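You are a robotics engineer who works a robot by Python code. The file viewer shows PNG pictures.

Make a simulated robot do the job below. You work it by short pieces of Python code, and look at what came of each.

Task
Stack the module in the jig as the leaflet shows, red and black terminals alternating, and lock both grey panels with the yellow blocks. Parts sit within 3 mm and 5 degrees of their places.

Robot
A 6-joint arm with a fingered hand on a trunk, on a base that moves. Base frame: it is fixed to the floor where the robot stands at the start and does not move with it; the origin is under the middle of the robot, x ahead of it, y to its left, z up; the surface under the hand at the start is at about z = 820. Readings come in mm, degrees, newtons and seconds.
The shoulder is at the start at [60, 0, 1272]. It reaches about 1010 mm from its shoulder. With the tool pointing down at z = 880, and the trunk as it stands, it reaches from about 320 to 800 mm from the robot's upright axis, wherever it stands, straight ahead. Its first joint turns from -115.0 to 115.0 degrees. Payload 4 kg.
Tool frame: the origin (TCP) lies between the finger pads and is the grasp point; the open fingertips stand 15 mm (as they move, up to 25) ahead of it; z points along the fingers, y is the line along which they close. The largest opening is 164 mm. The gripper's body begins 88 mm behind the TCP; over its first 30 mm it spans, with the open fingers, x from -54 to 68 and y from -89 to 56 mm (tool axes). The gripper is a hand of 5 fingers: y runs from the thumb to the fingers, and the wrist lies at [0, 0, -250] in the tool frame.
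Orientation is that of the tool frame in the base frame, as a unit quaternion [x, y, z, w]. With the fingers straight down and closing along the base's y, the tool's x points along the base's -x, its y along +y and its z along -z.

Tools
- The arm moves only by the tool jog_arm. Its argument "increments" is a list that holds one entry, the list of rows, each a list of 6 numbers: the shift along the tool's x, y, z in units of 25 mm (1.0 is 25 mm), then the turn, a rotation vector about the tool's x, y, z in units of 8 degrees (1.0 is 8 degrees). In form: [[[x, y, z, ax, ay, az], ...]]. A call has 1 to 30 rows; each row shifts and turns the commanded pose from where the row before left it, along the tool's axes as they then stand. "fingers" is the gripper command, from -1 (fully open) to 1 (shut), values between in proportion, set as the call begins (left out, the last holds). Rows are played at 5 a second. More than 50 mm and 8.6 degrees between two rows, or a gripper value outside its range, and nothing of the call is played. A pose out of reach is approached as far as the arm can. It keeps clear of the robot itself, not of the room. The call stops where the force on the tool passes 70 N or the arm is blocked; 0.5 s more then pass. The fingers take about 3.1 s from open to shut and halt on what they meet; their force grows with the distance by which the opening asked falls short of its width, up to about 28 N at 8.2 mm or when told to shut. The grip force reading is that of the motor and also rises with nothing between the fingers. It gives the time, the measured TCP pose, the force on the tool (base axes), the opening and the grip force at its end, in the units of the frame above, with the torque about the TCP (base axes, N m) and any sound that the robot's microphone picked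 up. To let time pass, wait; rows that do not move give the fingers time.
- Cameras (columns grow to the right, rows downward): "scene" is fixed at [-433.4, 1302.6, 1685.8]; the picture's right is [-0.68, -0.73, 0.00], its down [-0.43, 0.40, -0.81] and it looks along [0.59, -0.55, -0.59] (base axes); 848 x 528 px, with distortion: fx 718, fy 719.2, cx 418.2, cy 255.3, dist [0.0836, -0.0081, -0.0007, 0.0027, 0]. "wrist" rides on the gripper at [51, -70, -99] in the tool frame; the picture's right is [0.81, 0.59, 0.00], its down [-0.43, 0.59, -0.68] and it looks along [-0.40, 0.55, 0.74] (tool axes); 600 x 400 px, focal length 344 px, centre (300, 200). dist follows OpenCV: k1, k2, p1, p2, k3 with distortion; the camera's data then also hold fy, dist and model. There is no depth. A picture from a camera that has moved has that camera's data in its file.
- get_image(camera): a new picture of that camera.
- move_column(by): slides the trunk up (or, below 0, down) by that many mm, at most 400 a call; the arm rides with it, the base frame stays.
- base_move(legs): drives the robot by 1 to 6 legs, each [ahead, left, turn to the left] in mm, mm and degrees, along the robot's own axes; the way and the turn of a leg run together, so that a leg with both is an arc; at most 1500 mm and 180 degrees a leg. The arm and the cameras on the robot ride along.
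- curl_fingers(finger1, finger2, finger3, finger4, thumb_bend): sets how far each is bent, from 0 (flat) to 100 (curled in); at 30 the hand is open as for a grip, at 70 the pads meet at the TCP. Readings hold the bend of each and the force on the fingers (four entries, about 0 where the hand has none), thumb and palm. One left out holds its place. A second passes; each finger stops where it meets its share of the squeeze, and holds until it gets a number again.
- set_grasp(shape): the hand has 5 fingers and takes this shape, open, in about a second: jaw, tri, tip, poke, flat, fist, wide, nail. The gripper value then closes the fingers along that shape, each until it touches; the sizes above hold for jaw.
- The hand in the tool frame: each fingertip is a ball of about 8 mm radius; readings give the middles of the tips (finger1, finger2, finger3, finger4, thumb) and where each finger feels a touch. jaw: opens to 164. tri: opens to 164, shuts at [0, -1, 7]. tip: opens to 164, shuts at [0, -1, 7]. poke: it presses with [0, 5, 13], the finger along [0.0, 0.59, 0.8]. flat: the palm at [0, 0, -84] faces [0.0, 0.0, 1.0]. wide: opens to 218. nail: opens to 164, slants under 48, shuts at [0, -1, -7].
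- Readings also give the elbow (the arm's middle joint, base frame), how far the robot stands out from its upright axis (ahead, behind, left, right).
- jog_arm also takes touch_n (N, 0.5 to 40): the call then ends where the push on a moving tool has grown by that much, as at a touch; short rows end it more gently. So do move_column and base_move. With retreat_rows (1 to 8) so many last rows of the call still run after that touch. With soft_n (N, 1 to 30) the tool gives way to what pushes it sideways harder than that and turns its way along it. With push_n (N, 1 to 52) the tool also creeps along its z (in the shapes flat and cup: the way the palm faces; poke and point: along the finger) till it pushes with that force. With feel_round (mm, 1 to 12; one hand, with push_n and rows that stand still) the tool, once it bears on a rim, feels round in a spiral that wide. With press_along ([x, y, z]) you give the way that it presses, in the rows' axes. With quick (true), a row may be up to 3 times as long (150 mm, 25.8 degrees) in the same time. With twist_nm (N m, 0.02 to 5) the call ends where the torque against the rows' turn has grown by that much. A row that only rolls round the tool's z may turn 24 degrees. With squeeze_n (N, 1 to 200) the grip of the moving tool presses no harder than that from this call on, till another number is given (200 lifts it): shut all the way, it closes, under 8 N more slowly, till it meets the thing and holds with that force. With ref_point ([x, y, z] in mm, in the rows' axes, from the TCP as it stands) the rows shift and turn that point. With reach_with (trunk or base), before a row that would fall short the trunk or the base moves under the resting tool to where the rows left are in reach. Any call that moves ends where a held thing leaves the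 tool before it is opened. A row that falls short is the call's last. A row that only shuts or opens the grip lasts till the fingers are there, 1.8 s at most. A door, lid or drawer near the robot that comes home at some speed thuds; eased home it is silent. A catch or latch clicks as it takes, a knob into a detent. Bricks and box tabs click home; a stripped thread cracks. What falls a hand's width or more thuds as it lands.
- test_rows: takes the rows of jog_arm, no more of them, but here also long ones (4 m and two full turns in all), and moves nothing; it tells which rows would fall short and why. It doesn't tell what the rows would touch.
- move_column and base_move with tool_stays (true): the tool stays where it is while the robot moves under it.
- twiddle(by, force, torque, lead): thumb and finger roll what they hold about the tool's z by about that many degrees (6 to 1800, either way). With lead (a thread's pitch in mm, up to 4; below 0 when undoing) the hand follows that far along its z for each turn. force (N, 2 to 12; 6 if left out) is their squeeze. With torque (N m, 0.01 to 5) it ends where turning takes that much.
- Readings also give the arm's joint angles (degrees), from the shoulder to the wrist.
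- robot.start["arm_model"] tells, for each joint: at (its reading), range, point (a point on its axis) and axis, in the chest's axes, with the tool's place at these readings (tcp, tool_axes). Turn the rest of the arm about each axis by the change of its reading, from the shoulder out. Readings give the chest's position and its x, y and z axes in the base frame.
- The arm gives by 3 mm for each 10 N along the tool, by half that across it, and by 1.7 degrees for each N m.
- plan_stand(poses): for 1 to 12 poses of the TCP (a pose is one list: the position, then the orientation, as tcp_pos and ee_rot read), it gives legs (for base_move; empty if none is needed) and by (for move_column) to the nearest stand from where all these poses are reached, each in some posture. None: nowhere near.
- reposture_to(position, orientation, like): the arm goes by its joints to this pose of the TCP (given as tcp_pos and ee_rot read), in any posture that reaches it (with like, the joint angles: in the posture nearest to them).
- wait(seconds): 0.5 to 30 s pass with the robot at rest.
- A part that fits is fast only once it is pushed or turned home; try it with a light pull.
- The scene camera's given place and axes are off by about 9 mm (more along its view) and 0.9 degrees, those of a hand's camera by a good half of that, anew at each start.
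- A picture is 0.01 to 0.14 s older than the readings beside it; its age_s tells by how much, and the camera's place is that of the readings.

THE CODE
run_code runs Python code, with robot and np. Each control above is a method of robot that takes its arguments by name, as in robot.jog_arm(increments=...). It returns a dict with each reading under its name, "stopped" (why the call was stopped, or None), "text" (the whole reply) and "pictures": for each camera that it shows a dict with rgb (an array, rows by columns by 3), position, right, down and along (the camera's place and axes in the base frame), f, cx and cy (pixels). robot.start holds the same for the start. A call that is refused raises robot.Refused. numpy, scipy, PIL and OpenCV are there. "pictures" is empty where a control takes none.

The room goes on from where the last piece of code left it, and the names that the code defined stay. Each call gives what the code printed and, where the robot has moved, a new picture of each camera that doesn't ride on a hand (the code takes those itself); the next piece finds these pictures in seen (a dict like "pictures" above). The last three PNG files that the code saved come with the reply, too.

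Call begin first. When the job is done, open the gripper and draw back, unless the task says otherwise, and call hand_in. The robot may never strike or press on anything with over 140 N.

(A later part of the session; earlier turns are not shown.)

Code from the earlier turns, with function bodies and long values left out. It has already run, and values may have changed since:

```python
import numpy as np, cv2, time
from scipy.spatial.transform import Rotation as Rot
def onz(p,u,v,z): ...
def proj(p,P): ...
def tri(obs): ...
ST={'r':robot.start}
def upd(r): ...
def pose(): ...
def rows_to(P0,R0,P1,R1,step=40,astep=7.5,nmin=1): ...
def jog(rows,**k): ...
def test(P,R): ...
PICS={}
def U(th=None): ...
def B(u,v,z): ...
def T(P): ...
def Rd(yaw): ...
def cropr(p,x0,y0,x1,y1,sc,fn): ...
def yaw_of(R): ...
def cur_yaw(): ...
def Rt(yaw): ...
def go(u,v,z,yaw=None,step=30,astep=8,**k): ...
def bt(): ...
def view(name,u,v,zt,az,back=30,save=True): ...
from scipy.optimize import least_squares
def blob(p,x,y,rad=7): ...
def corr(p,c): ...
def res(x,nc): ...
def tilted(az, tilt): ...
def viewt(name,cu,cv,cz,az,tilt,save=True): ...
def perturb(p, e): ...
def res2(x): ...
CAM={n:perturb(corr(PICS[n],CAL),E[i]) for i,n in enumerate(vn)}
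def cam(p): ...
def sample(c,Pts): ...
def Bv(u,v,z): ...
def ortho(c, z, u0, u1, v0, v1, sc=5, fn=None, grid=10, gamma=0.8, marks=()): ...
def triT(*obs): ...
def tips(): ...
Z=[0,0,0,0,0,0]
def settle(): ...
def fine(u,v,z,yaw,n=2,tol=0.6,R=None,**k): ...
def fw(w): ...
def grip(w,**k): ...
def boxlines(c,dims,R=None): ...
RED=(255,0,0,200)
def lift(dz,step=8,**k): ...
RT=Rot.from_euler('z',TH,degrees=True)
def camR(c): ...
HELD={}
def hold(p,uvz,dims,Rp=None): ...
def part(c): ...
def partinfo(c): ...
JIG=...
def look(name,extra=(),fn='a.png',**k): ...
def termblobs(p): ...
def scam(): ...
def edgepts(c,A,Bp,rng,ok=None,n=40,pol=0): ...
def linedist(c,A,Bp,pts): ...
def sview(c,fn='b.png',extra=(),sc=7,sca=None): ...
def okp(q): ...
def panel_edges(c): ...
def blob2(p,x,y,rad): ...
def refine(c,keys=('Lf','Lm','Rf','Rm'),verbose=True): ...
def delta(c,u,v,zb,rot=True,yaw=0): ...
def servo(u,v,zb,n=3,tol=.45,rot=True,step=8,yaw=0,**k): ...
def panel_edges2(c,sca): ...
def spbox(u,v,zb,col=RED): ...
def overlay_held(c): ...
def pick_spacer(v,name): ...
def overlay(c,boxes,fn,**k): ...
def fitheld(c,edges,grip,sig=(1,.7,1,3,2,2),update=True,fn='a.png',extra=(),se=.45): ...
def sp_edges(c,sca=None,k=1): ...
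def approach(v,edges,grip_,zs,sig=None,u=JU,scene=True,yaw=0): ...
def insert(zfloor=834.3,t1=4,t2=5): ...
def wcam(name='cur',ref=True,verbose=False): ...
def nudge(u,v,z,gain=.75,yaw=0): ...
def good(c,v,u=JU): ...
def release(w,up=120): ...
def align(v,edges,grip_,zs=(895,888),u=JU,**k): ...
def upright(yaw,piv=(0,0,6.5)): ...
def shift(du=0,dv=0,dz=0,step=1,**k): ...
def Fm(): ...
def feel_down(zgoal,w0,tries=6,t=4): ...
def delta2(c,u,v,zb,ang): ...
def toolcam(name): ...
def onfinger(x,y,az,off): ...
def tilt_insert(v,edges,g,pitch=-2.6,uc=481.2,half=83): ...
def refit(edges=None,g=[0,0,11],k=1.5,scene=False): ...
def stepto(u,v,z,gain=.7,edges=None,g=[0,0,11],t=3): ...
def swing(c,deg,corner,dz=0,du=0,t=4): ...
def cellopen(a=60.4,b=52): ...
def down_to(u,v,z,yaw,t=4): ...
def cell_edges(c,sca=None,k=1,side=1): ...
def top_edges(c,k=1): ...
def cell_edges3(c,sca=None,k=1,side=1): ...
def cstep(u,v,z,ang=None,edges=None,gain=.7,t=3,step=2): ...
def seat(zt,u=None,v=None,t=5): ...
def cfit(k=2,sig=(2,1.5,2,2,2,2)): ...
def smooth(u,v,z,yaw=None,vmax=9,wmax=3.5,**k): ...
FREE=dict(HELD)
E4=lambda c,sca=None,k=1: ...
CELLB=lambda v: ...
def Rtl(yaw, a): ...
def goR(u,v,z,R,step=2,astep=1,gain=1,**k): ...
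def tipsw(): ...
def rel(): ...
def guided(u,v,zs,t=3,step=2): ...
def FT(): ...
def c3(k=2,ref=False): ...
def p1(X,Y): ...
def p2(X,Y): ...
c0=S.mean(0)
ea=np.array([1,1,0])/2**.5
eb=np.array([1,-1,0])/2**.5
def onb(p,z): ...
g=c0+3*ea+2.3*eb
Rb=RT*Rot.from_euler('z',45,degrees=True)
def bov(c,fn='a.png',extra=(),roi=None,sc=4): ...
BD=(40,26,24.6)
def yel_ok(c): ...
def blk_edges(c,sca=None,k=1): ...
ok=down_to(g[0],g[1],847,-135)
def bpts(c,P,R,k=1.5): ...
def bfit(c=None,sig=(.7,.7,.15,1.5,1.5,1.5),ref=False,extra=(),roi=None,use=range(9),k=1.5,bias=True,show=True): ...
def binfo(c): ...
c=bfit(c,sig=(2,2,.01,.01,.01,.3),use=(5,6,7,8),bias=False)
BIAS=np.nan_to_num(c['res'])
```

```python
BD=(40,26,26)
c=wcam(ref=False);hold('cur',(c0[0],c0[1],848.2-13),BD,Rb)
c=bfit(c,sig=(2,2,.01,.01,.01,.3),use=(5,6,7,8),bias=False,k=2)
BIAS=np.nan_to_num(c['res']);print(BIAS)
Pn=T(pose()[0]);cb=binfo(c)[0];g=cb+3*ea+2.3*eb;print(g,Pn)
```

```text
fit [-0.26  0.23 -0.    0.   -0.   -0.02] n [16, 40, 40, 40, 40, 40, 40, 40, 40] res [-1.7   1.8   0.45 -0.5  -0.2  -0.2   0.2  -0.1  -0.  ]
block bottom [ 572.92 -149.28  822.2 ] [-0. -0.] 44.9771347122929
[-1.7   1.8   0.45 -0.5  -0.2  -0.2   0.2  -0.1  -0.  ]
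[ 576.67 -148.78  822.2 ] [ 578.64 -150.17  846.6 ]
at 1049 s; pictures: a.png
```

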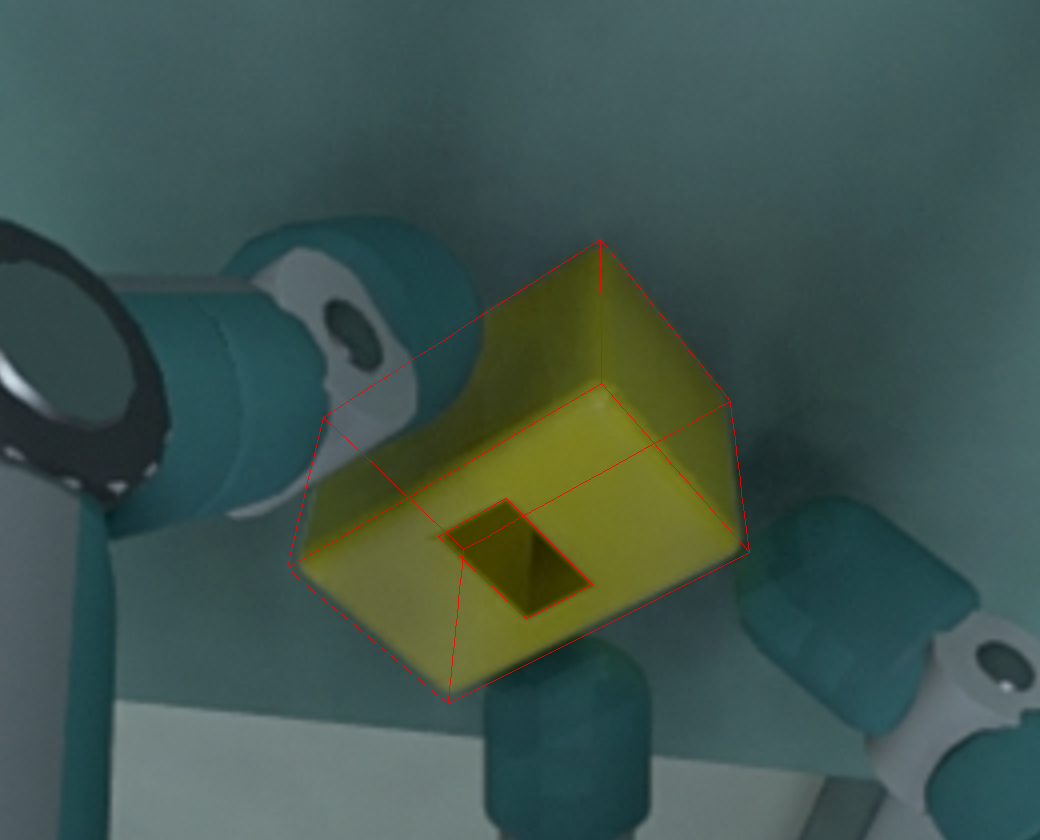

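```python
shift((g[0]-Pn[0])*.8,(g[1]-Pn[1])*.8,1.5,step=.7);settle();bt()
c=wcam(ref=False);hold('cur',(cb[0],cb[1],848.2-13),BD,Rb);c=bfit(c,sig=(2,2,.01,.01,.01,.3),show=False)
jog([Z],fingers=1,squeeze_n=10);jog([Z]*3);settle();bt();tips()
c=wcam(ref=False);hold('cur',(cb[0],cb[1],848.2-13),BD,Rb);c=bfit(c,sig=(2,2,.2,1,1,2),k=2.5,show=False)
lift(20,step=3);print(Fm());bt();tips()
c=bfit(sig=(.7,.7,.4,1.5,1.5,1.5),k=2);FREE.update(HELD)
```

```text
t 1050.9 stop None uvz [ 576.54 -147.65  849.7 ] yaw -135.15 tilt [-0.01 -0.47] Fuvz [0.31 0.13 0.11] Tq [ 0.03 -0.02  0.03] w 40.9 gf 0.0 ff [0.0, 0.0, 0.1, 0.1, 0.0, 0.1] 
fit [ 0.34 -0.18  0.    0.   -0.    0.16] n [21, 40, 40, 40, 40, 40, 40, 40, 40] res [-0.4   0.3   0.05 -0.35 -0.5  -0.1  -0.2   0.15 -0.05]
block bottom [ 573.29 -149.16  822.2 ] [-0. -0.] 45.16182362121437
t 1053.8 stop None uvz [ 576.6  -147.77  849.8 ] yaw -135.15 tilt [-0.01 -0.47] Fuvz [ 0.15 -0.28 -0.08] Tq [-0.01  0.03  0.01] w 26.0 gf 10.3 ff [0.1, 3.8, 6.0, 0.0, 9.5, 0.0] 
tri w 26.0 bend [27.0, 64.0, 64.0, 19.0, 63.0] tips [[88.9, -28.6, 4.7], [12.2, 17.1, 5.9], [-10.9, 15.2, 6.8], [-96.9, -33.2, 1.6], [-0.6, -21.2, 6.3]]
fit [ 1.35  0.9   0.72 -0.01 -1.42 -0.82] n [24, 40, 40, 40, 40, 40, 40, 40, 40] res [-0.2   0.2   0.05 -0.2  -0.3  -0.   -0.2   0.2  -0.06]
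block bottom [ 573.58 -147.37  822.92] [-1.02 -0.99] 44.17945904741255
[-0.17 -0.18 -0.29]
t 1056.0 stop None uvz [ 576.9  -149.36  868.5 ] yaw -135.15 tilt [-0.01 -0.47] Fuvz [-0.17 -0.18 -0.29] Tq [-0.   -0.04  0.01] w 26.5 gf 10.5 ff [0.1, 4.0, 6.2, 0.1, 10.1, 0.1] 
tri w 26.5 bend [27.0, 64.0, 65.0, 19.0, 64.0] tips [[88.9, -28.6, 4.7], [11.9, 17.2, 6.3], [-11.1, 16.3, 4.9], [-96.9, -33.2, 1.6], [-0.9, -21.0, 7.1]]
fit [ 0.34  0.92  0.68 -0.91  0.53 -0.83] n [23, 40, 40, 40, 40, 40, 40, 40, 40] res [-0.09  0.   -0.04 -0.1  -0.15  0.05 -0.    0.1   0.  ]
block bottom [ 573.09 -148.03  842.48] [-1.05  0.06] 43.38137167721572
at 1056 s; pictures: scene, a.png
```

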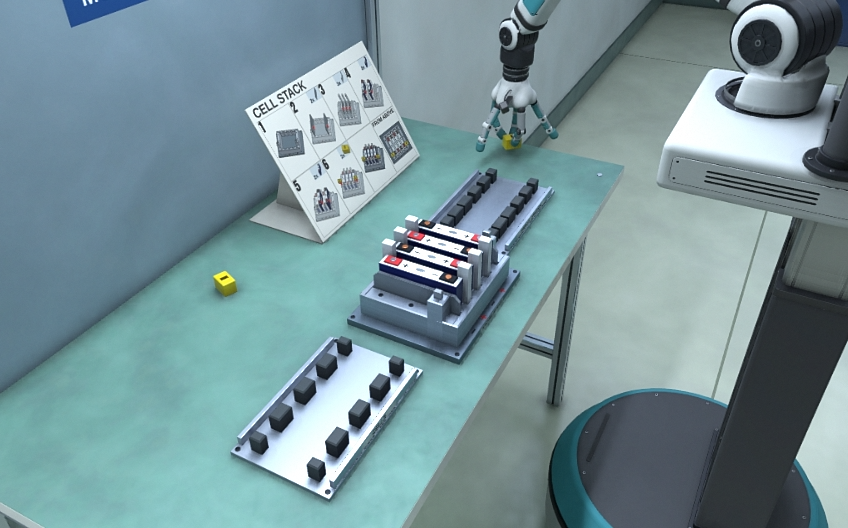

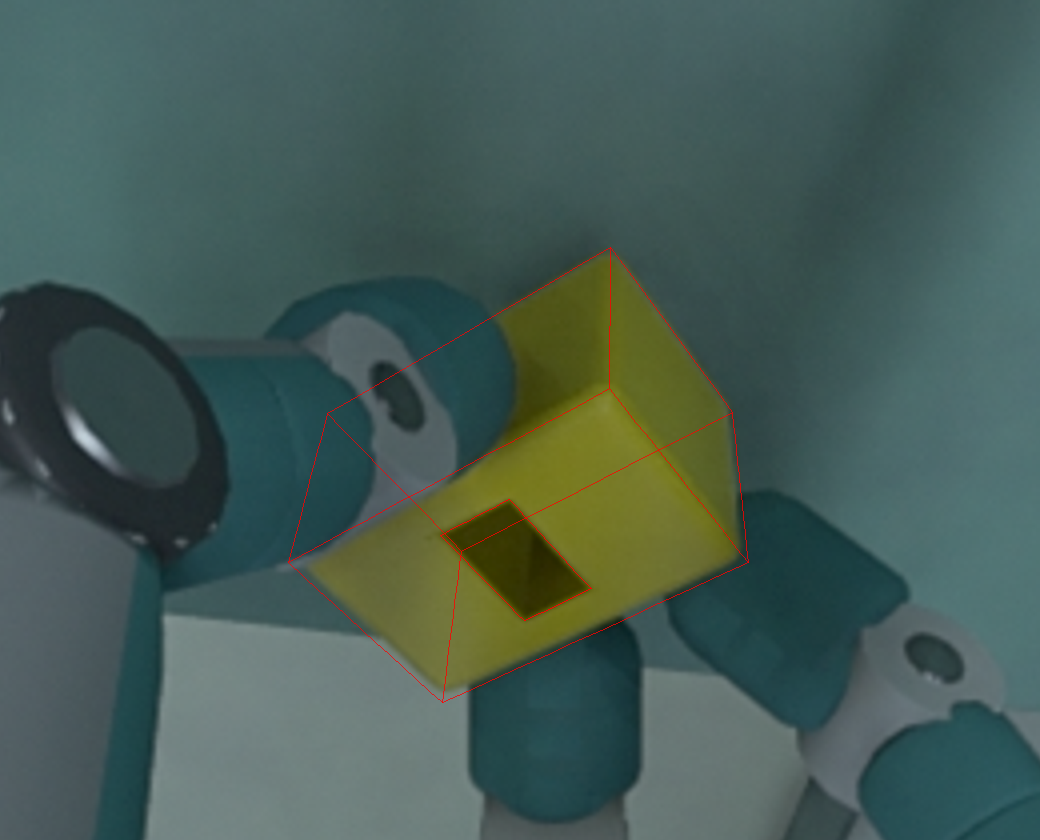

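```python
def intool(c):
    P,R=part(c);Pt,Rt_=pose();print('centre in tool',Rt_.inv().apply(P-Pt))
def pin(c,dz):
    # slide along the view ray so that the centre is dz below the TCP along tool z
    P,R=part(c);Pt,Rt_=pose();ray=P-c['position'];zt=Rt_.apply([0,0,1])
    s=(dz-(P-Pt)@zt)/(ray@zt);HELD['t']=HELD['t']*(1+s)
SB=(.7,.7,.05,1.5,1.5,1.5)
intool(c);pin(c,14.6);c=bfit(c,sig=SB,show=False);intool(c);FREE.update(HELD)
PR=(428.55,339.9);PL=(428.7,535.4)
go(570,-140,1010,-135,step=20)
go(480,150,1010,0,step=20)
go(PR[0]-2.2,PR[1]-3,1010,91.5,step=15);settle();bt();print(ST['r']['joint angles'])
go(PR[0]-2.2,PR[1]-3,983,91.5,step=8);settle();bt()
def PEG(p): return [(B(p[0],p[1],930.5),(11.4,5.55,.01),(0,255,255,255)),(B(p[0],p[1],921.4),(13.6,7.7,14.2),(0,255,255,120)),(B(p[0]+.1,p[1]+(.2 if p[1]<400 else -.2),914.4),(24.6,24.1,.01),(0,255,255,255))]
c=wcam(verbose=True);c=bfit(c,sig=SB,extra=PEG(PR)+JIG,roi=(170,0,430,260));intool(c)
```

```text
centre in tool [-1.85 -3.89 13.01]
fit [ 0.06 -0.1   0.05 -0.27 -0.67  1.19] n [23, 40, 40, 40, 40, 40, 40, 40, 40] res [-0.6   0.3   0.2  -0.2  -1.25  0.   -0.3   0.2  -0.2 ]
block bottom [ 573.54 -149.26  840.96] [-1.72 -0.2 ] 44.58240284313786
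centre in tool [-2.54 -2.76 14.55]
t 1066.6 stop None uvz [ 425.01  334.66 1010.  ] yaw 91.62 tilt [-0.2   0.28] Fuvz [-0.24 -0.11 -0.59] Tq [0.01 0.03 0.  ] w 26.1 gf 9.6 ff [0.0, 5.3, 5.9, 0.0, 11.4, 0.0] 
[-30.3, 23.8, 0.0, 123.5, 0.6, 32.7, -152.5]
t 1068.4 stop None uvz [426.36 336.74 981.8 ] yaw 91.62 tilt [-0.05 -0.32] Fuvz [ 0.09  0.08 -0.43] Tq [-0.01  0.03 -0.02] w 26.1 gf 9.4 ff [0.0, 5.2, 6.0, 0.0, 11.3, 0.0] 
  hole Rm [-0.14  0.53  0.  ]
fit [-0.11 -0.09  0.04  1.43  0.75 -0.8 ] n [22, 39, 40, 40, 40, 7, 40, 13, 29] res [-0.91  0.2   0.15 -0.1  -0.6  -0.39  0.01  0.3  -0.  ]
block bottom [427.91 340.24 954.71] [-0.52  1.3 ] -89.37375798657911
centre in tool [-3.83 -1.55 14.07]
at 1068 s; pictures: scene, a.png
```

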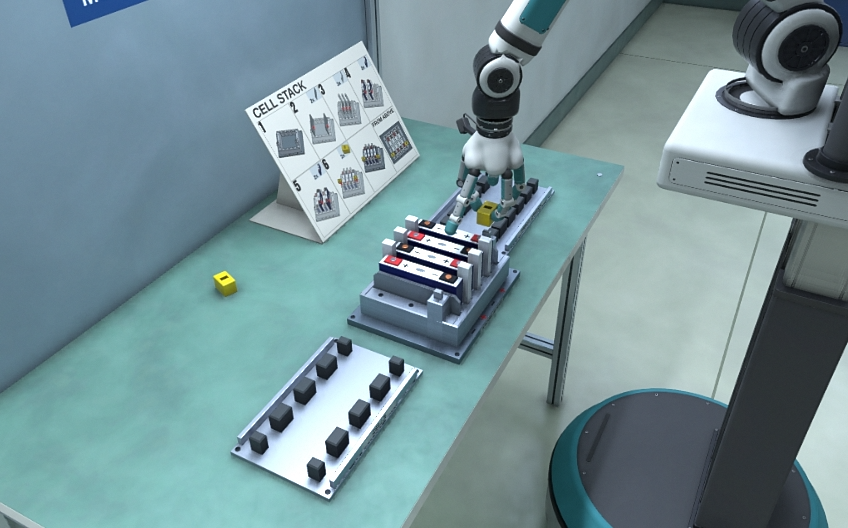

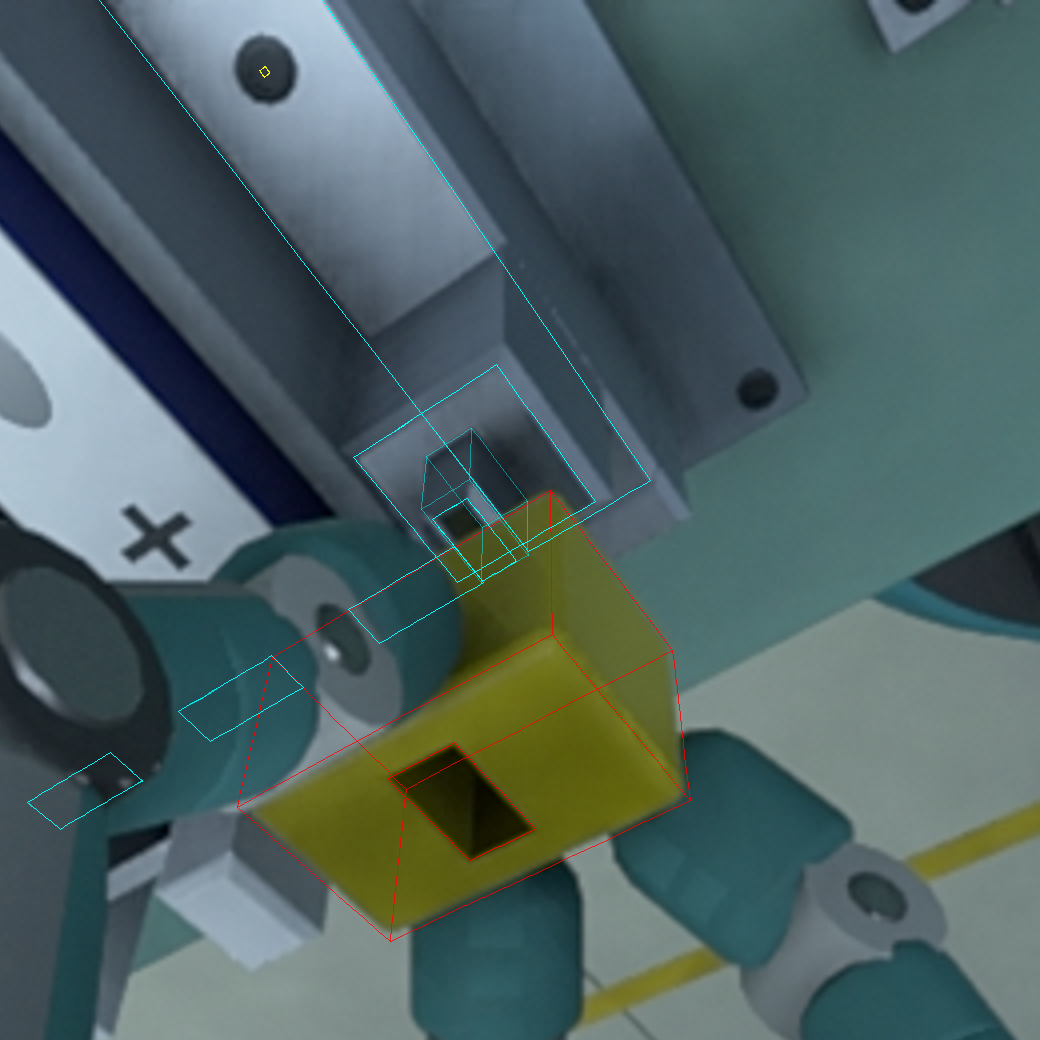

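```python
def bstep(p,z,head=None,gain=.7,t=3,step=1.5,tg=0,show=True):
    c=wcam();HELD.update(FREE);c=bfit(c,sig=SB,show=False);b,tl,h=binfo(c)
    P,R=part(c);bot=B(*b);D=Rot.identity()
    if head is not None:
        D=Rot.from_euler('z',(head-h)*.8,degrees=True)*Rot.from_rotvec(np.radians(B(tl[1],-tl[0],0))*tg)
    Pt,Rt_=pose();tgt=B(b[0]+(p[0]-b[0])*gain,b[1]+(p[1]-b[1])*gain,z)
    r=jog(rows_to(Pt,Rt_,tgt+D.apply(Pt-bot),D*Rt_,step=step,astep=.6)+[Z],touch_n=t);F=Fm();bt()
    c=wcam();HELD.update(FREE);print('STOP' if r['stopped'] else '--',end=' ');c=bfit(c,sig=SB,extra=PEG(p),roi=(190,40,410,260),show=show);return r['stopped'],c
FREE.update(HELD);tips()
s,c=bstep(PR,942,head=-90,tg=.5)
s,c=bstep(PR,935)
s,c=bstep(PR,932.5,step=.8)
```

```text
tri w 26.1 bend [27.0, 64.0, 64.0, 18.0, 63.0] tips [[88.9, -28.6, 4.7], [11.8, 16.6, 6.4], [-12.3, 15.9, 7.5], [-98.1, -31.7, 0.8], [0.5, -21.2, 5.9]]
fit [ 0.01  0.03  0.04  0.14  0.   -0.06] n [22, 40, 40, 40, 40, 12, 40, 17, 32] res [-0.88  0.2   0.15 -0.1  -0.5  -0.3   0.1   0.31 -0.1 ]
block bottom [427.98 340.23 954.75] [-0.66  1.3 ] -89.43592233956409
t 1071.0 stop None uvz [427.51 338.24 970.  ] yaw 91.20 tilt [0.12 0.23] Fuvz [ 0.25  0.25 -0.14] Tq [ 0.01 -0.03 -0.03] w 26.9 gf 9.2 ff [0.0, 5.3, 5.5, 0.1, 10.7, 0.0] 
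-- fit [ 0.01 -0.33  0.04  1.88 -0.54  1.37] n [21, 22, 40, 40, 40, 20, 40, 40, 40] res [-0.6   0.19  0.25 -0.1  -0.71 -0.09  0.11  0.3  -0.1 ]
block bottom [429.69 340.66 942.51] [-2.58  1.29] -88.49173827562913
fit [ 0.02 -0.33  0.04  1.83 -0.51  1.26] n [21, 22, 40, 40, 40, 8, 40, 22, 36] res [-0.61  0.2   0.25 -0.1  -0.7  -0.49  0.1   0.4  -0.1 ]
block bottom [429.67 340.66 942.51] [-2.53  1.26] -88.600362221214
t 1073.1 stop None uvz [426.79 335.21 960.4 ] yaw 91.20 tilt [0.12 0.23] Fuvz [-0.02  0.02 -0.19] Tq [ 0.05  0.   -0.02] w 26.3 gf 10.4 ff [0.0, 4.2, 5.5, 0.0, 9.8, 0.0] 
-- fit [ 0.09 -0.01  0.04  1.31 -0.59  0.01] n [22, 35, 40, 40, 40, 7, 40, 13, 32] res [-0.7   0.3   0.25 -0.   -0.4  -0.5   0.1   0.4  -0.05]
block bottom [429.28 338.69 933.55] [-1.95  1.27] -89.88687435227234
fit [ 0.08 -0.03  0.04  1.29 -0.6   0.11] n [22, 33, 40, 40, 40, 8, 40, 23, 35] res [-0.78  0.3   0.16 -0.   -0.3  -0.51  0.09  0.3  -0.1 ]
block bottom [429.25 338.7  933.55] [-1.93  1.28] -89.78579984706575
t 1074.5 stop None uvz [424.8  336.21 960.1 ] yaw 91.20 tilt [0.12 0.23] Fuvz [ 0.1   0.24 -0.46] Tq [-0.03 -0.01  0.  ] w 25.9 gf 10.1 ff [0.1, 4.1, 5.7, 0.0, 9.8, 0.0] 
-- fit [ 0.12  0.19  0.04  0.95 -0.57 -0.06] n [22, 36, 40, 40, 40, 9, 40, 18, 32] res [-0.6   0.46  0.25  0.   -0.4  -0.41  0.09  0.3  -0.11]
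block bottom [428.11 339.98 932.87] [-1.5   1.24] -89.961709518277
at 1074 s; pictures: scene, a.png
```

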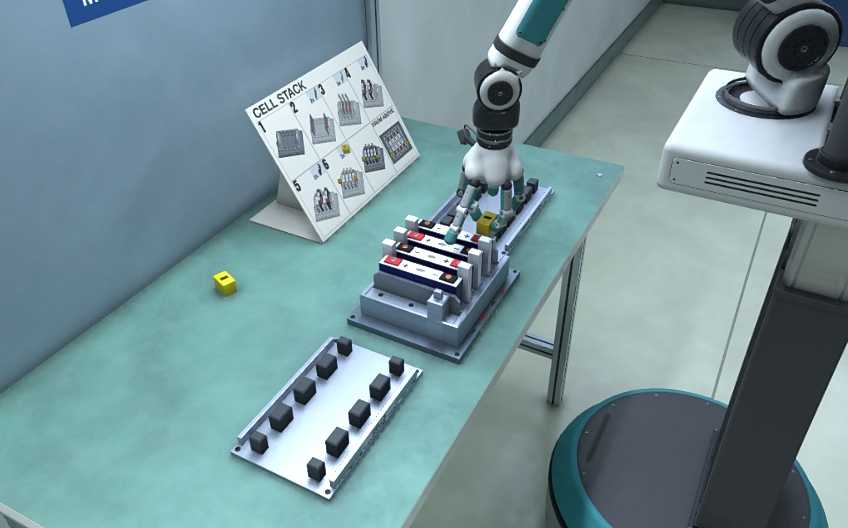

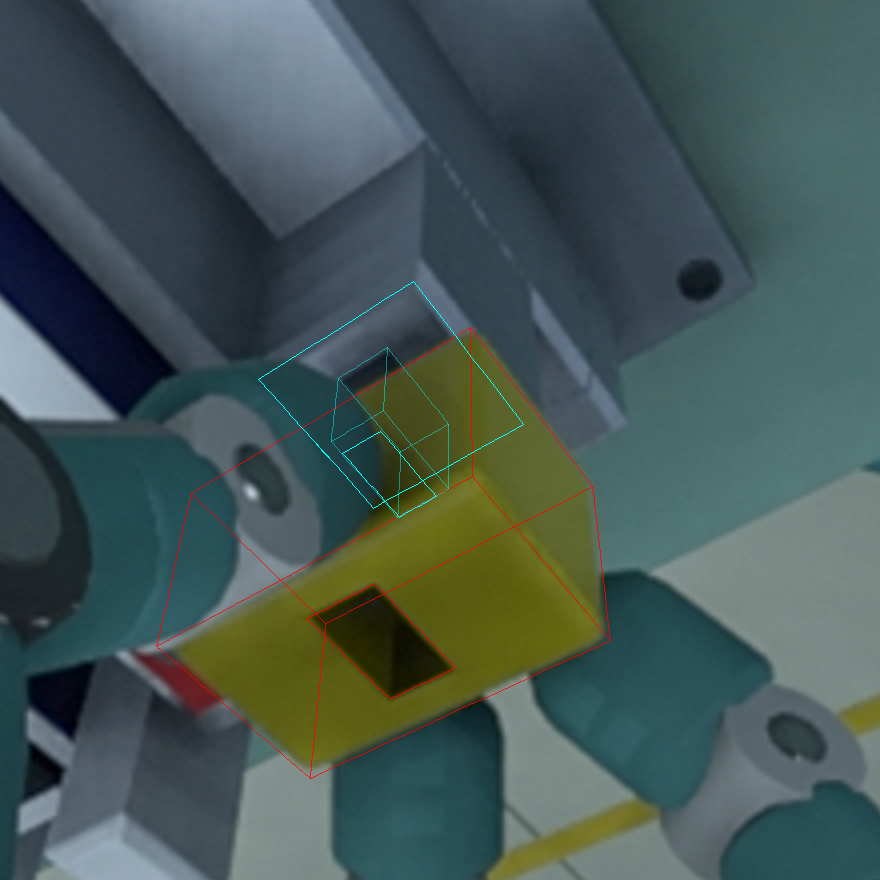

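```python
r=shift(0.2,0,-7,step=.6,touch_n=3);print(r['stopped'],T(np.array(r['force'])));F=Fm();bt()
c=wcam();HELD.update(FREE);c=bfit(c,sig=SB,extra=PEG(PR),roi=(190,40,410,260));tips()
```

```text
None [-0.25  0.51  0.2 ]
t 1077.8 stop None uvz [425.33 338.04 953.7 ] yaw 91.20 tilt [0.12 0.23] Fuvz [ 0.2   0.27 -0.07] Tq [ 0.01 -0.    0.02] w 26.5 gf 10.3 ff [0.1, 4.3, 6.2, 0.0, 10.3, 0.0] 
fit [ 0.23  0.26  0.04  0.18 -0.68  0.53] n [23, 35, 40, 40, 40, 9, 40, 25, 15] res [-0.7   0.51  0.25  0.1  -0.59 -0.39  0.11  0.3  -0.19]
block bottom [428.22 340.15 926.41] [-0.88  1.44] -89.3096698433653
tri w 26.5 bend [27.0, 64.0, 64.0, 18.0, 63.0] tips [[88.9, -28.6, 4.7], [12.9, 17.8, 5.9], [-10.5, 15.4, 7.2], [-98.1, -31.7, 0.8], [0.0, -21.6, 5.9]]
at 1078 s; pictures: scene, a.png
```

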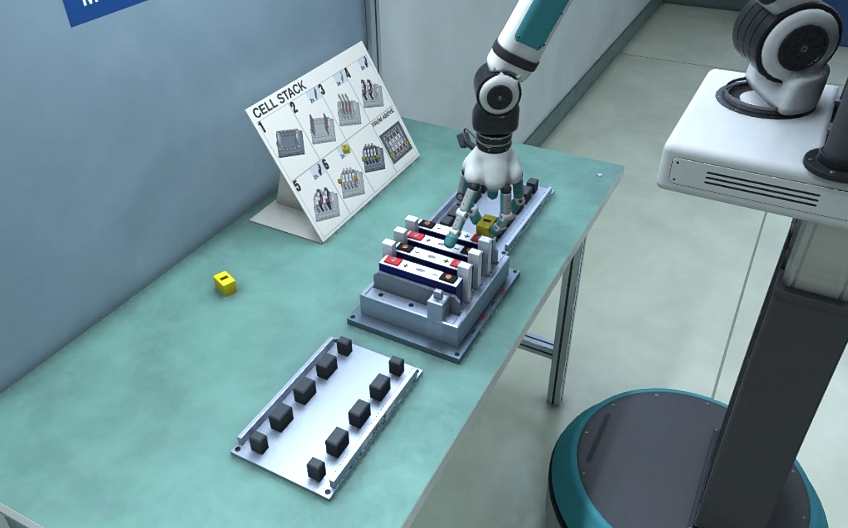

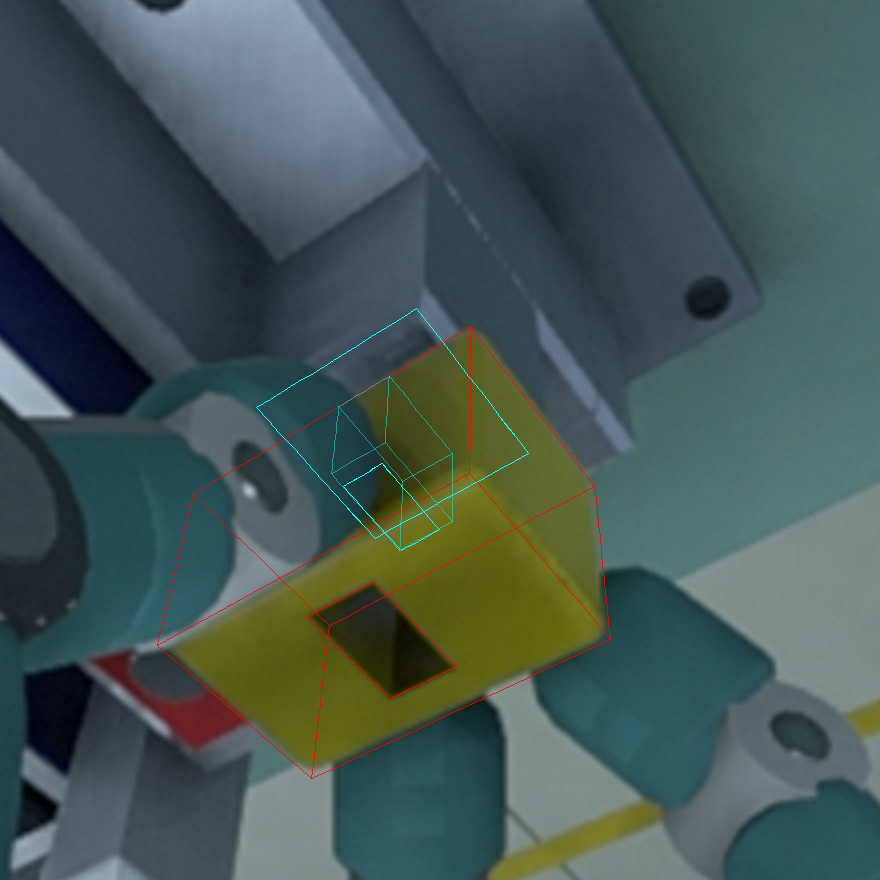

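```python
for dz in (-6,-4,-3,-2):
    r=shift(0,-0.3,dz,step=.7,touch_n=5);print(r['stopped'],T(np.array(r['force'])),r.get('sound'));F=Fm();bt()
    if r['stopped'] or F[2]>3: break
c=wcam();HELD.update(FREE);c=bfit(c,sig=SB,extra=PEG(PR),roi=(190,40,410,260));tips();print(ST['r']['touch'])
```

```text
None [-2.35 -0.67  0.8 ] None
t 1080.4 stop None uvz [426.49 337.12 947.5 ] yaw 91.20 tilt [-0.04  0.25] Fuvz [-2.07  0.37 -0.06] Tq [0.01 0.05 0.01] w 26.5 gf 10.3 ff [0.0, 4.2, 7.1, 0.0, 9.5, 0.0] 
None [-0.28  0.41  2.4 ] None
t 1082.6 stop None uvz [426.15 337.97 943.5 ] yaw 91.20 tilt [0.12 0.23] Fuvz [0.49 0.39 2.11] Tq [0.01 0.04 0.02] w 26.5 gf 9.9 ff [0.1, 4.0, 6.6, 0.1, 11.1, 0.0] 
stopped in row 5: the force on the tool changed by as much as was asked; the commanded pose now lies on the row's line, as far along as the tool got [-0.54 -0.03  2.5 ] None
t 1084.9 stop None uvz [426.18 338.07 943.5 ] yaw 91.20 tilt [-0.04  0.25] Fuvz [ 0.01 -0.45  2.94] Tq [ 0.03 -0.03  0.03] w 26.4 gf 9.3 ff [0.1, 4.2, 7.2, 0.0, 11.5, 0.0] 
fit [-0.1  -0.17  0.04  0.13 -0.2   0.84] n [22, 33, 40, 40, 40, 11, 40, 28, 38] res [-0.41  0.5   0.34 -0.04 -1.6  -0.3   0.05  0.3  -0.14]
block bottom [427.9  340.31 915.99] [-0.8   0.94] -89.00674444003117
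tri w 26.4 bend [27.0, 64.0, 64.0, 18.0, 63.0] tips [[88.9, -28.6, 4.7], [11.2, 16.7, 5.6], [-12.3, 15.7, 7.1], [-98.1, -31.7, 0.8], [0.0, -21.6, 5.9]]
[None, [12.2, 10.8, 5.9], [-11.7, 9.1, 6.4], None, [0.7, -15.7, 6.5]]
at 1085 s; pictures: scene, a.png
```

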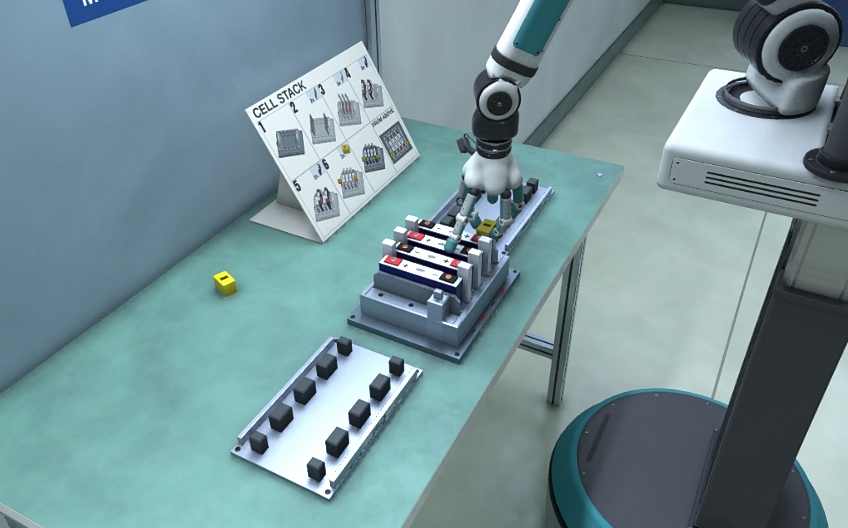

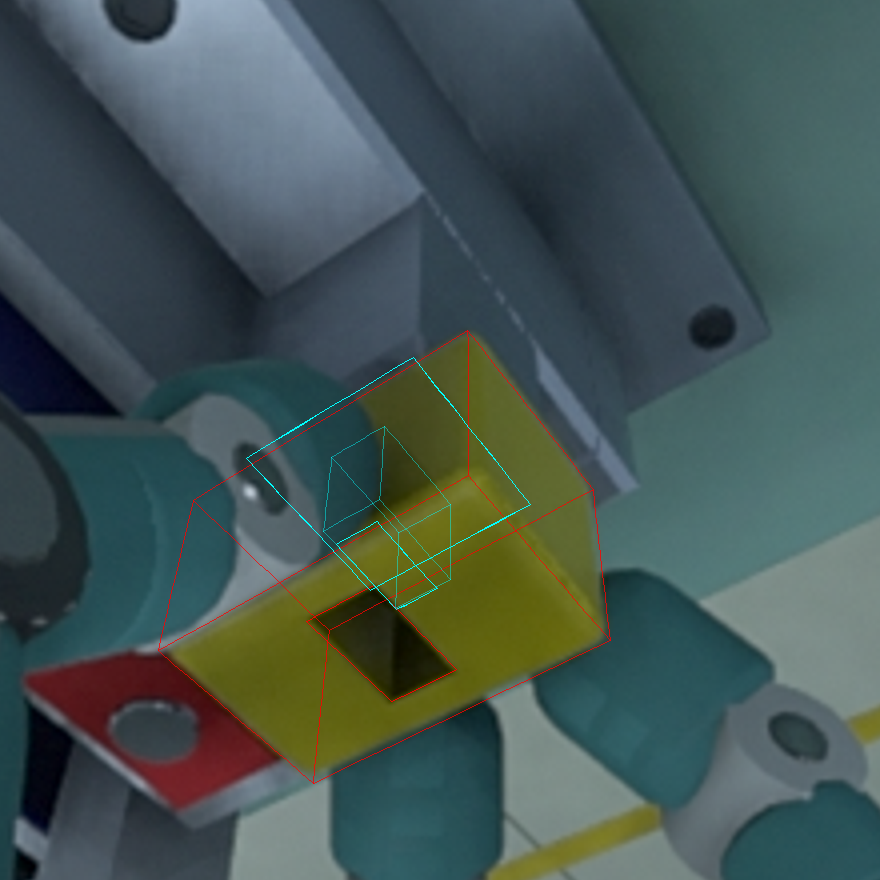

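```python
for i in range(4):
    r=shift(0,0,-1.2,step=.6);F=Fm();bt();print(r.get('sound'),r['text'][-200:] if 'sound' in r['text'] else '')
    if F[2]>11: break
c=wcam();HELD.update(FREE);c=bfit(c,sig=(.7,.7,.6,1.5,1.5,1.5),extra=PEG(PR),roi=(190,40,410,260));tips()
```

```text
t 1086.1 stop None uvz [425.99 338.13 943.2 ] yaw 91.20 tilt [0.12 0.23] Fuvz [-0.19 -1.05  5.32] Tq [-0.02 -0.03  0.01] w 26.2 gf 10.0 ff [0.0, 4.6, 6.7, 0.0, 11.2, 0.0] 
None 
t 1087.4 stop None uvz [426.24 337.94 942.9 ] yaw 91.20 tilt [0.14 0.39] Fuvz [-0.54  0.92  5.49] Tq [0.06 0.01 0.  ] w 27.2 gf 9.8 ff [0.1, 4.2, 8.0, 0.0, 11.5, 0.0] 
None 
t 1088.7 stop None uvz [424.81 337.16 943.4 ] yaw 91.20 tilt [0.14 0.39] Fuvz [-0.47 -0.6   8.63] Tq [ 0.04 -0.03 -0.03] w 27.2 gf 10.4 ff [0.0, 4.5, 8.2, 0.0, 12.2, 0.0] 
None 
t 1090.0 stop None uvz [424.91 337.13 943.  ] yaw 91.20 tilt [0.14 0.39] Fuvz [-0.74 -0.31 10.84] Tq [ 0.06  0.02 -0.04] w 27.7 gf 10.2 ff [0.0, 5.0, 8.7, 0.1, 12.7, 0.0] 
None 
fit [ 1.    0.99  3.06  0.47  0.78 -1.03] n [23, 40, 40, 40, 40, 9, 40, 17, 27] res [-0.19  0.25  0.17  0.2  -0.39 -0.28  0.22  0.11 -0.08]
block bottom [429.13 339.54 918.14] [-1.12 -0.17] -90.93313824760276
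tri w 27.7 bend [27.0, 64.0, 65.0, 18.0, 63.0] tips [[88.9, -28.6, 4.7], [12.2, 17.3, 4.1], [-11.2, 15.9, 5.6], [-98.1, -31.7, 0.8], [0.0, -21.6, 5.9]]
at 1090 s; pictures: scene, a.png
```

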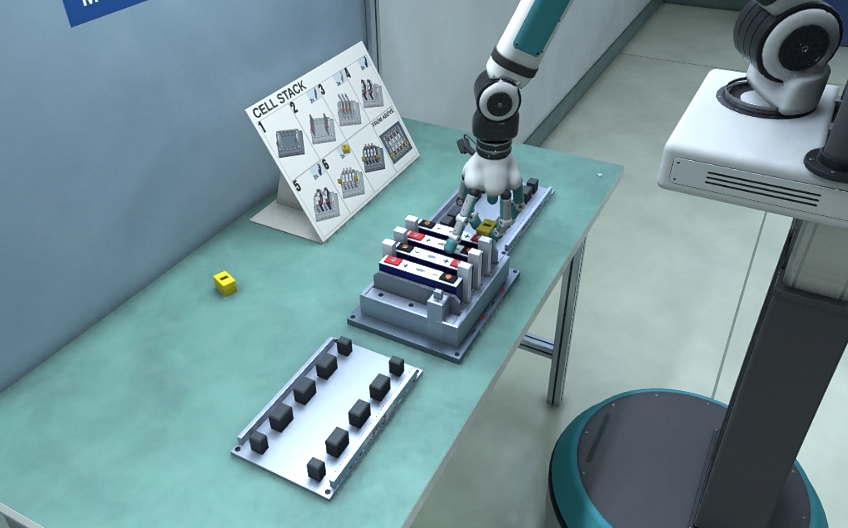

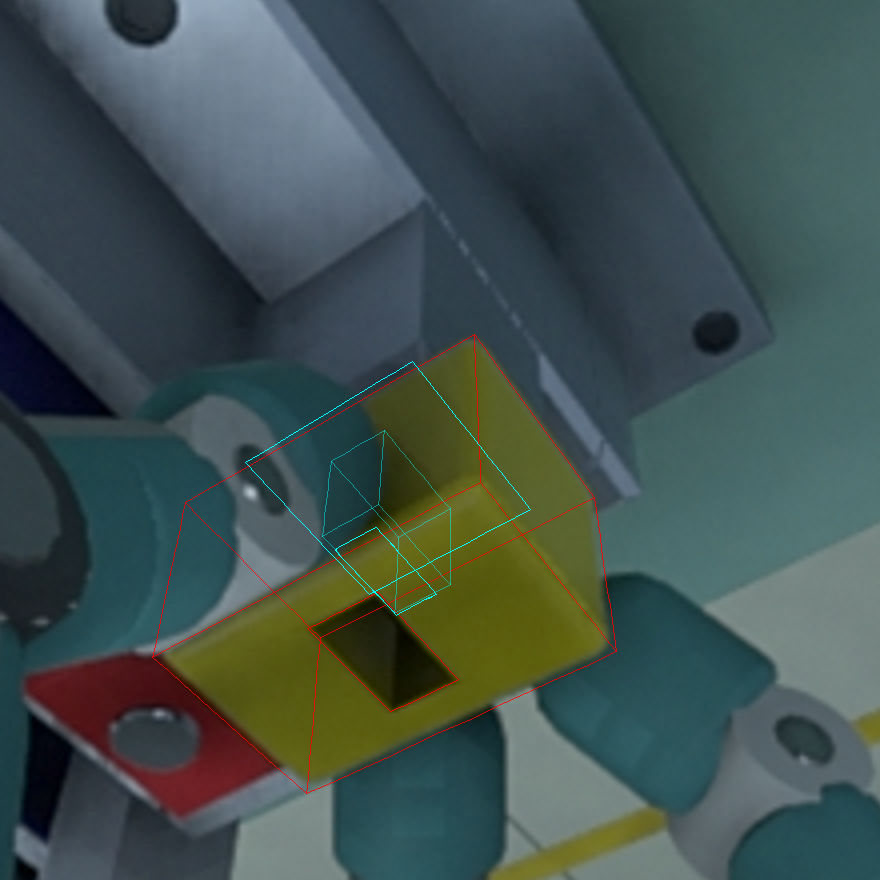

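```python
shift(0.5,0.3,3.5,step=.7);F=Fm();bt()
grip(34);bt()
r=lift(20,step=3,touch_n=4);print(r['stopped']);lift(45,step=10);settle();bt()
upd(robot.set_grasp(shape='wide'));
for nm,(u,v,z,az) in dict(br1=(428,340,1005,90),br2=(428,340,1005,0)).items():
    view(nm,u,v,z,az);CAM[nm]=refine(cam(PICS[nm]),verbose=True)
def BLK(p,zb=914.4): return [(B(p[0],p[1],zb+13),(26,40,26),RED),(B(p[0],p[1],zb+26),(14.6,8.7,.01),RED)]
overlay(CAM['br1'],BLK(PR)+PEG(PR)[2:],'a.png',sc=9,roi=(245,95,345,195))
overlay(CAM['br2'],BLK(PR)+PEG(PR)[2:],'b.png',sc=9,roi=(245,95,345,195))
```

```text
t 1091.8 stop None uvz [425.01 337.41 943.9 ] yaw 91.11 tilt [0.05 0.32] Fuvz [-0.03 -2.22  4.41] Tq [-0.02  0.01 -0.01] w 26.5 gf 9.7 ff [0.1, 4.3, 7.1, 0.1, 11.5, 0.1] 
t 1094.9 stop None uvz [426.32 338.76 942.9 ] yaw 91.11 tilt [0.14 0.39] Fuvz [-0.07  0.25  0.19] Tq [0. 0. 0.] w 34.0 gf 0.1 ff [0.0, 0.1, 0.0, 0.1, 0.0, 0.0] 
None
t 1098.8 stop None uvz [ 426.05  337.37 1005.6 ] yaw 91.11 tilt [0.14 0.39] Fuvz [-0.44 -0.04  0.26] Tq [ 0.01  0.03 -0.02] w 34.1 gf 0.1 ff [0.0, 0.0, 0.0, 0.0, 0.0, 0.0] 
t 1102.3 stop None uvz [ 428.98  310.87 1005.5 ] yaw 36.18 tilt [-0.34 -0.05] Fuvz [ 0.27 -0.28  0.32] Tq [-0.01 -0.04  0.01] w 214.8 gf 0.0 ff [0.1, 0.0, 0.1, 0.1, 0.1, 0.0] 
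  hole Rf [ 0.44 -0.64  0.  ]
t 1105.5 stop None uvz [ 398.37  339.29 1005.1 ] yaw -54.17 tilt [0.14 0.18] Fuvz [-0.03  0.09 -0.13] Tq [ 0.02  0.   -0.03] w 214.8 gf 0.1 ff [0.0, 0.0, 0.0, 0.0, 0.1, 0.0] 
  hole Rf [-0.11 -0.44  0.  ]
at 1105 s; pictures: scene, br2.png, a.png, b.png
```

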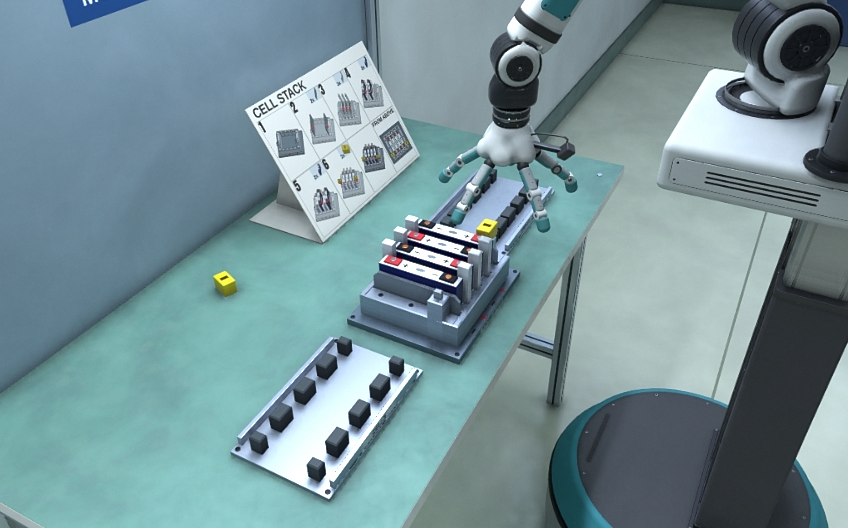

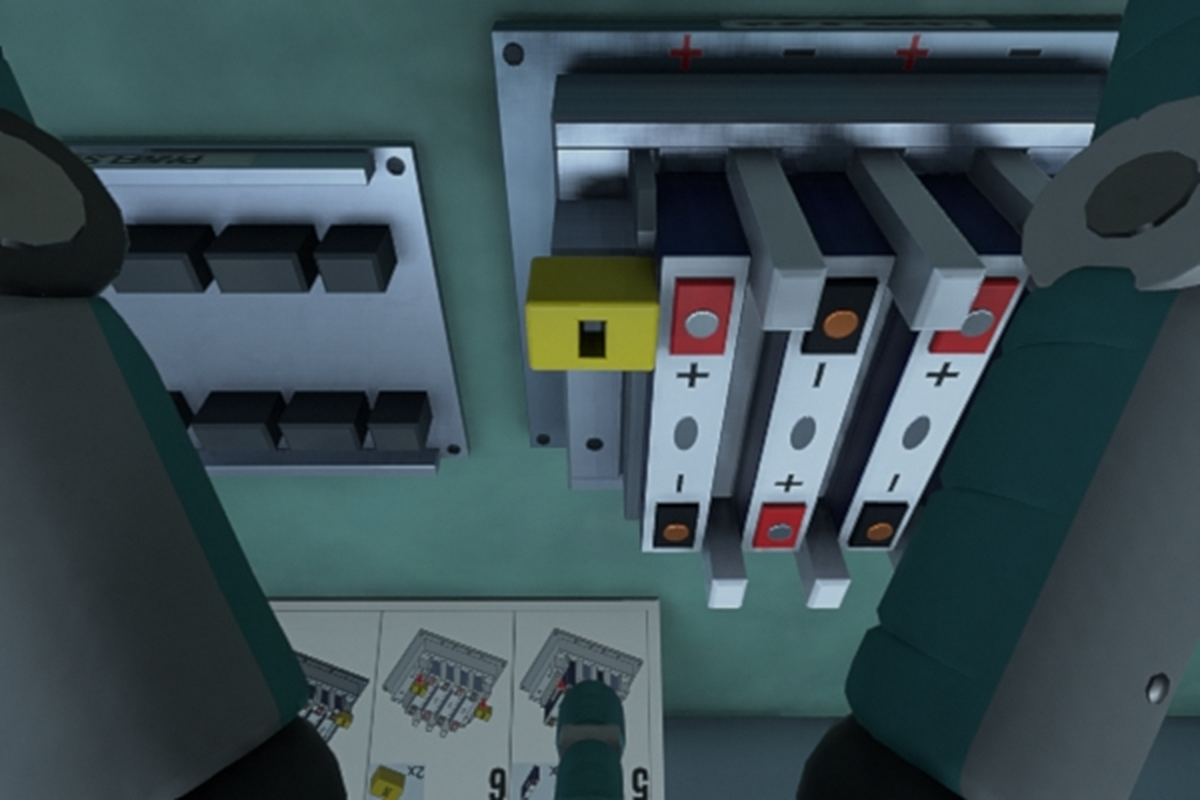

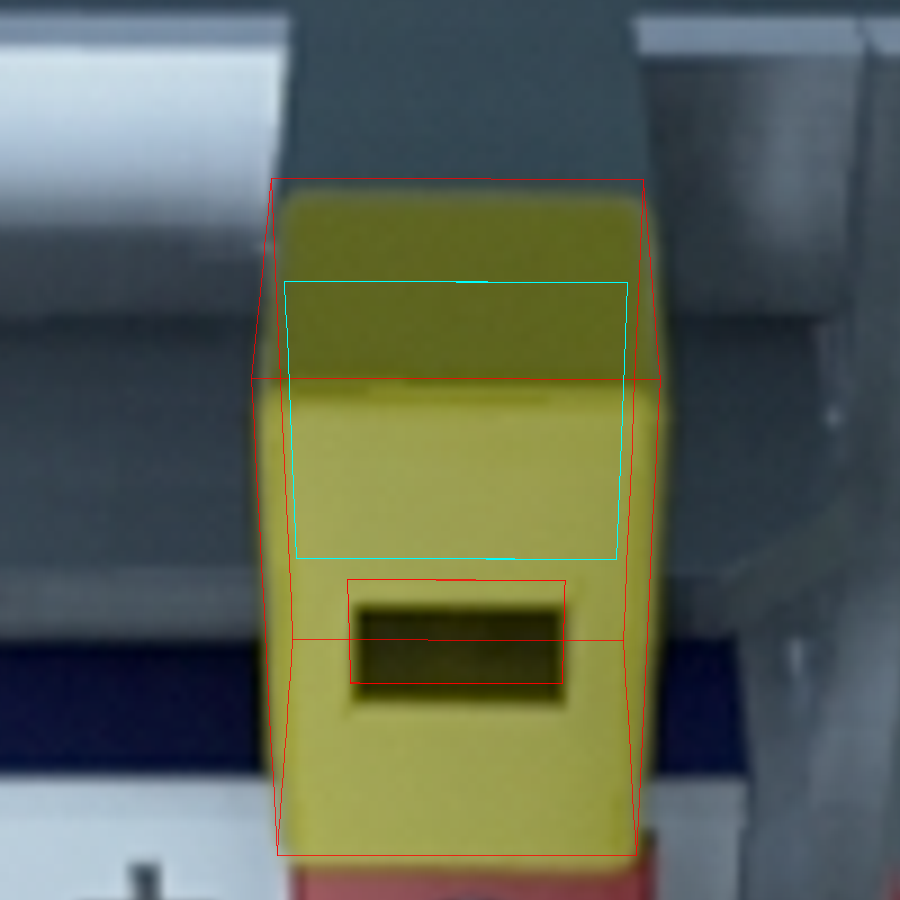

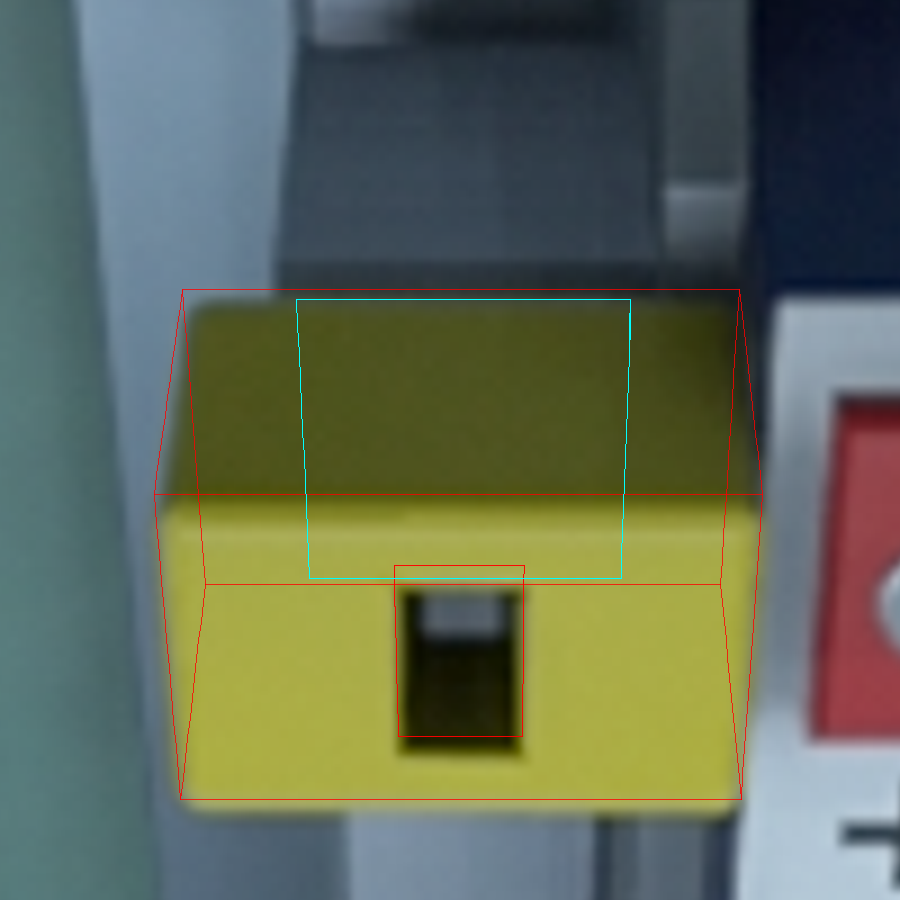

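```python
sc_=scam()
for q in [(0,392),(120,312),(245,205),(225,283)]:
    print(q,T(onz(sc_,*q,822 if q!=(225,283) else 836)))
go(450,250,1090,-54);settle();bt()
r=upd(robot.base_move(legs=[[0,465,0],[85,0,0]]));print(r['stopped'],r['robot x, y, heading'],r.get('sound'));settle();bt()
print(T(np.array([*ST['r']['robot x, y, heading'][:2],0])))
```

```text
(0, 392) [989.73 955.98 822.  ]
(120, 312) [972.38 732.39 822.  ]
(245, 205) [1006.04  343.07  822.  ]
(225, 283) [846.91 593.63 836.  ]
t 1107.4 stop None uvz [ 448.96  249.42 1089.5 ] yaw -54.17 tilt [0.07 0.09] Fuvz [ 0.29  0.13 -0.13] Tq [-0.03  0.02 -0.04] w 214.8 gf 0.0 ff [0.0, 0.0, 0.0, 0.0, 0.1, 0.0] 
None [-109.4, 563.9, 18.4] None
t 1112.1 stop None uvz [ 539.25  701.14 1088.8 ] yaw -53.91 tilt [-0.16 -0.02] Fuvz [ 0.23 -0.17 -0.33] Tq [-0.01  0.    0.03] w 214.8 gf 0.1 ff [0.1, 0.1, 0.0, 0.0, 0.1, 0.0] 
[ 80.15 568.8    0.  ]
at 1112 s; pictures: scene
```

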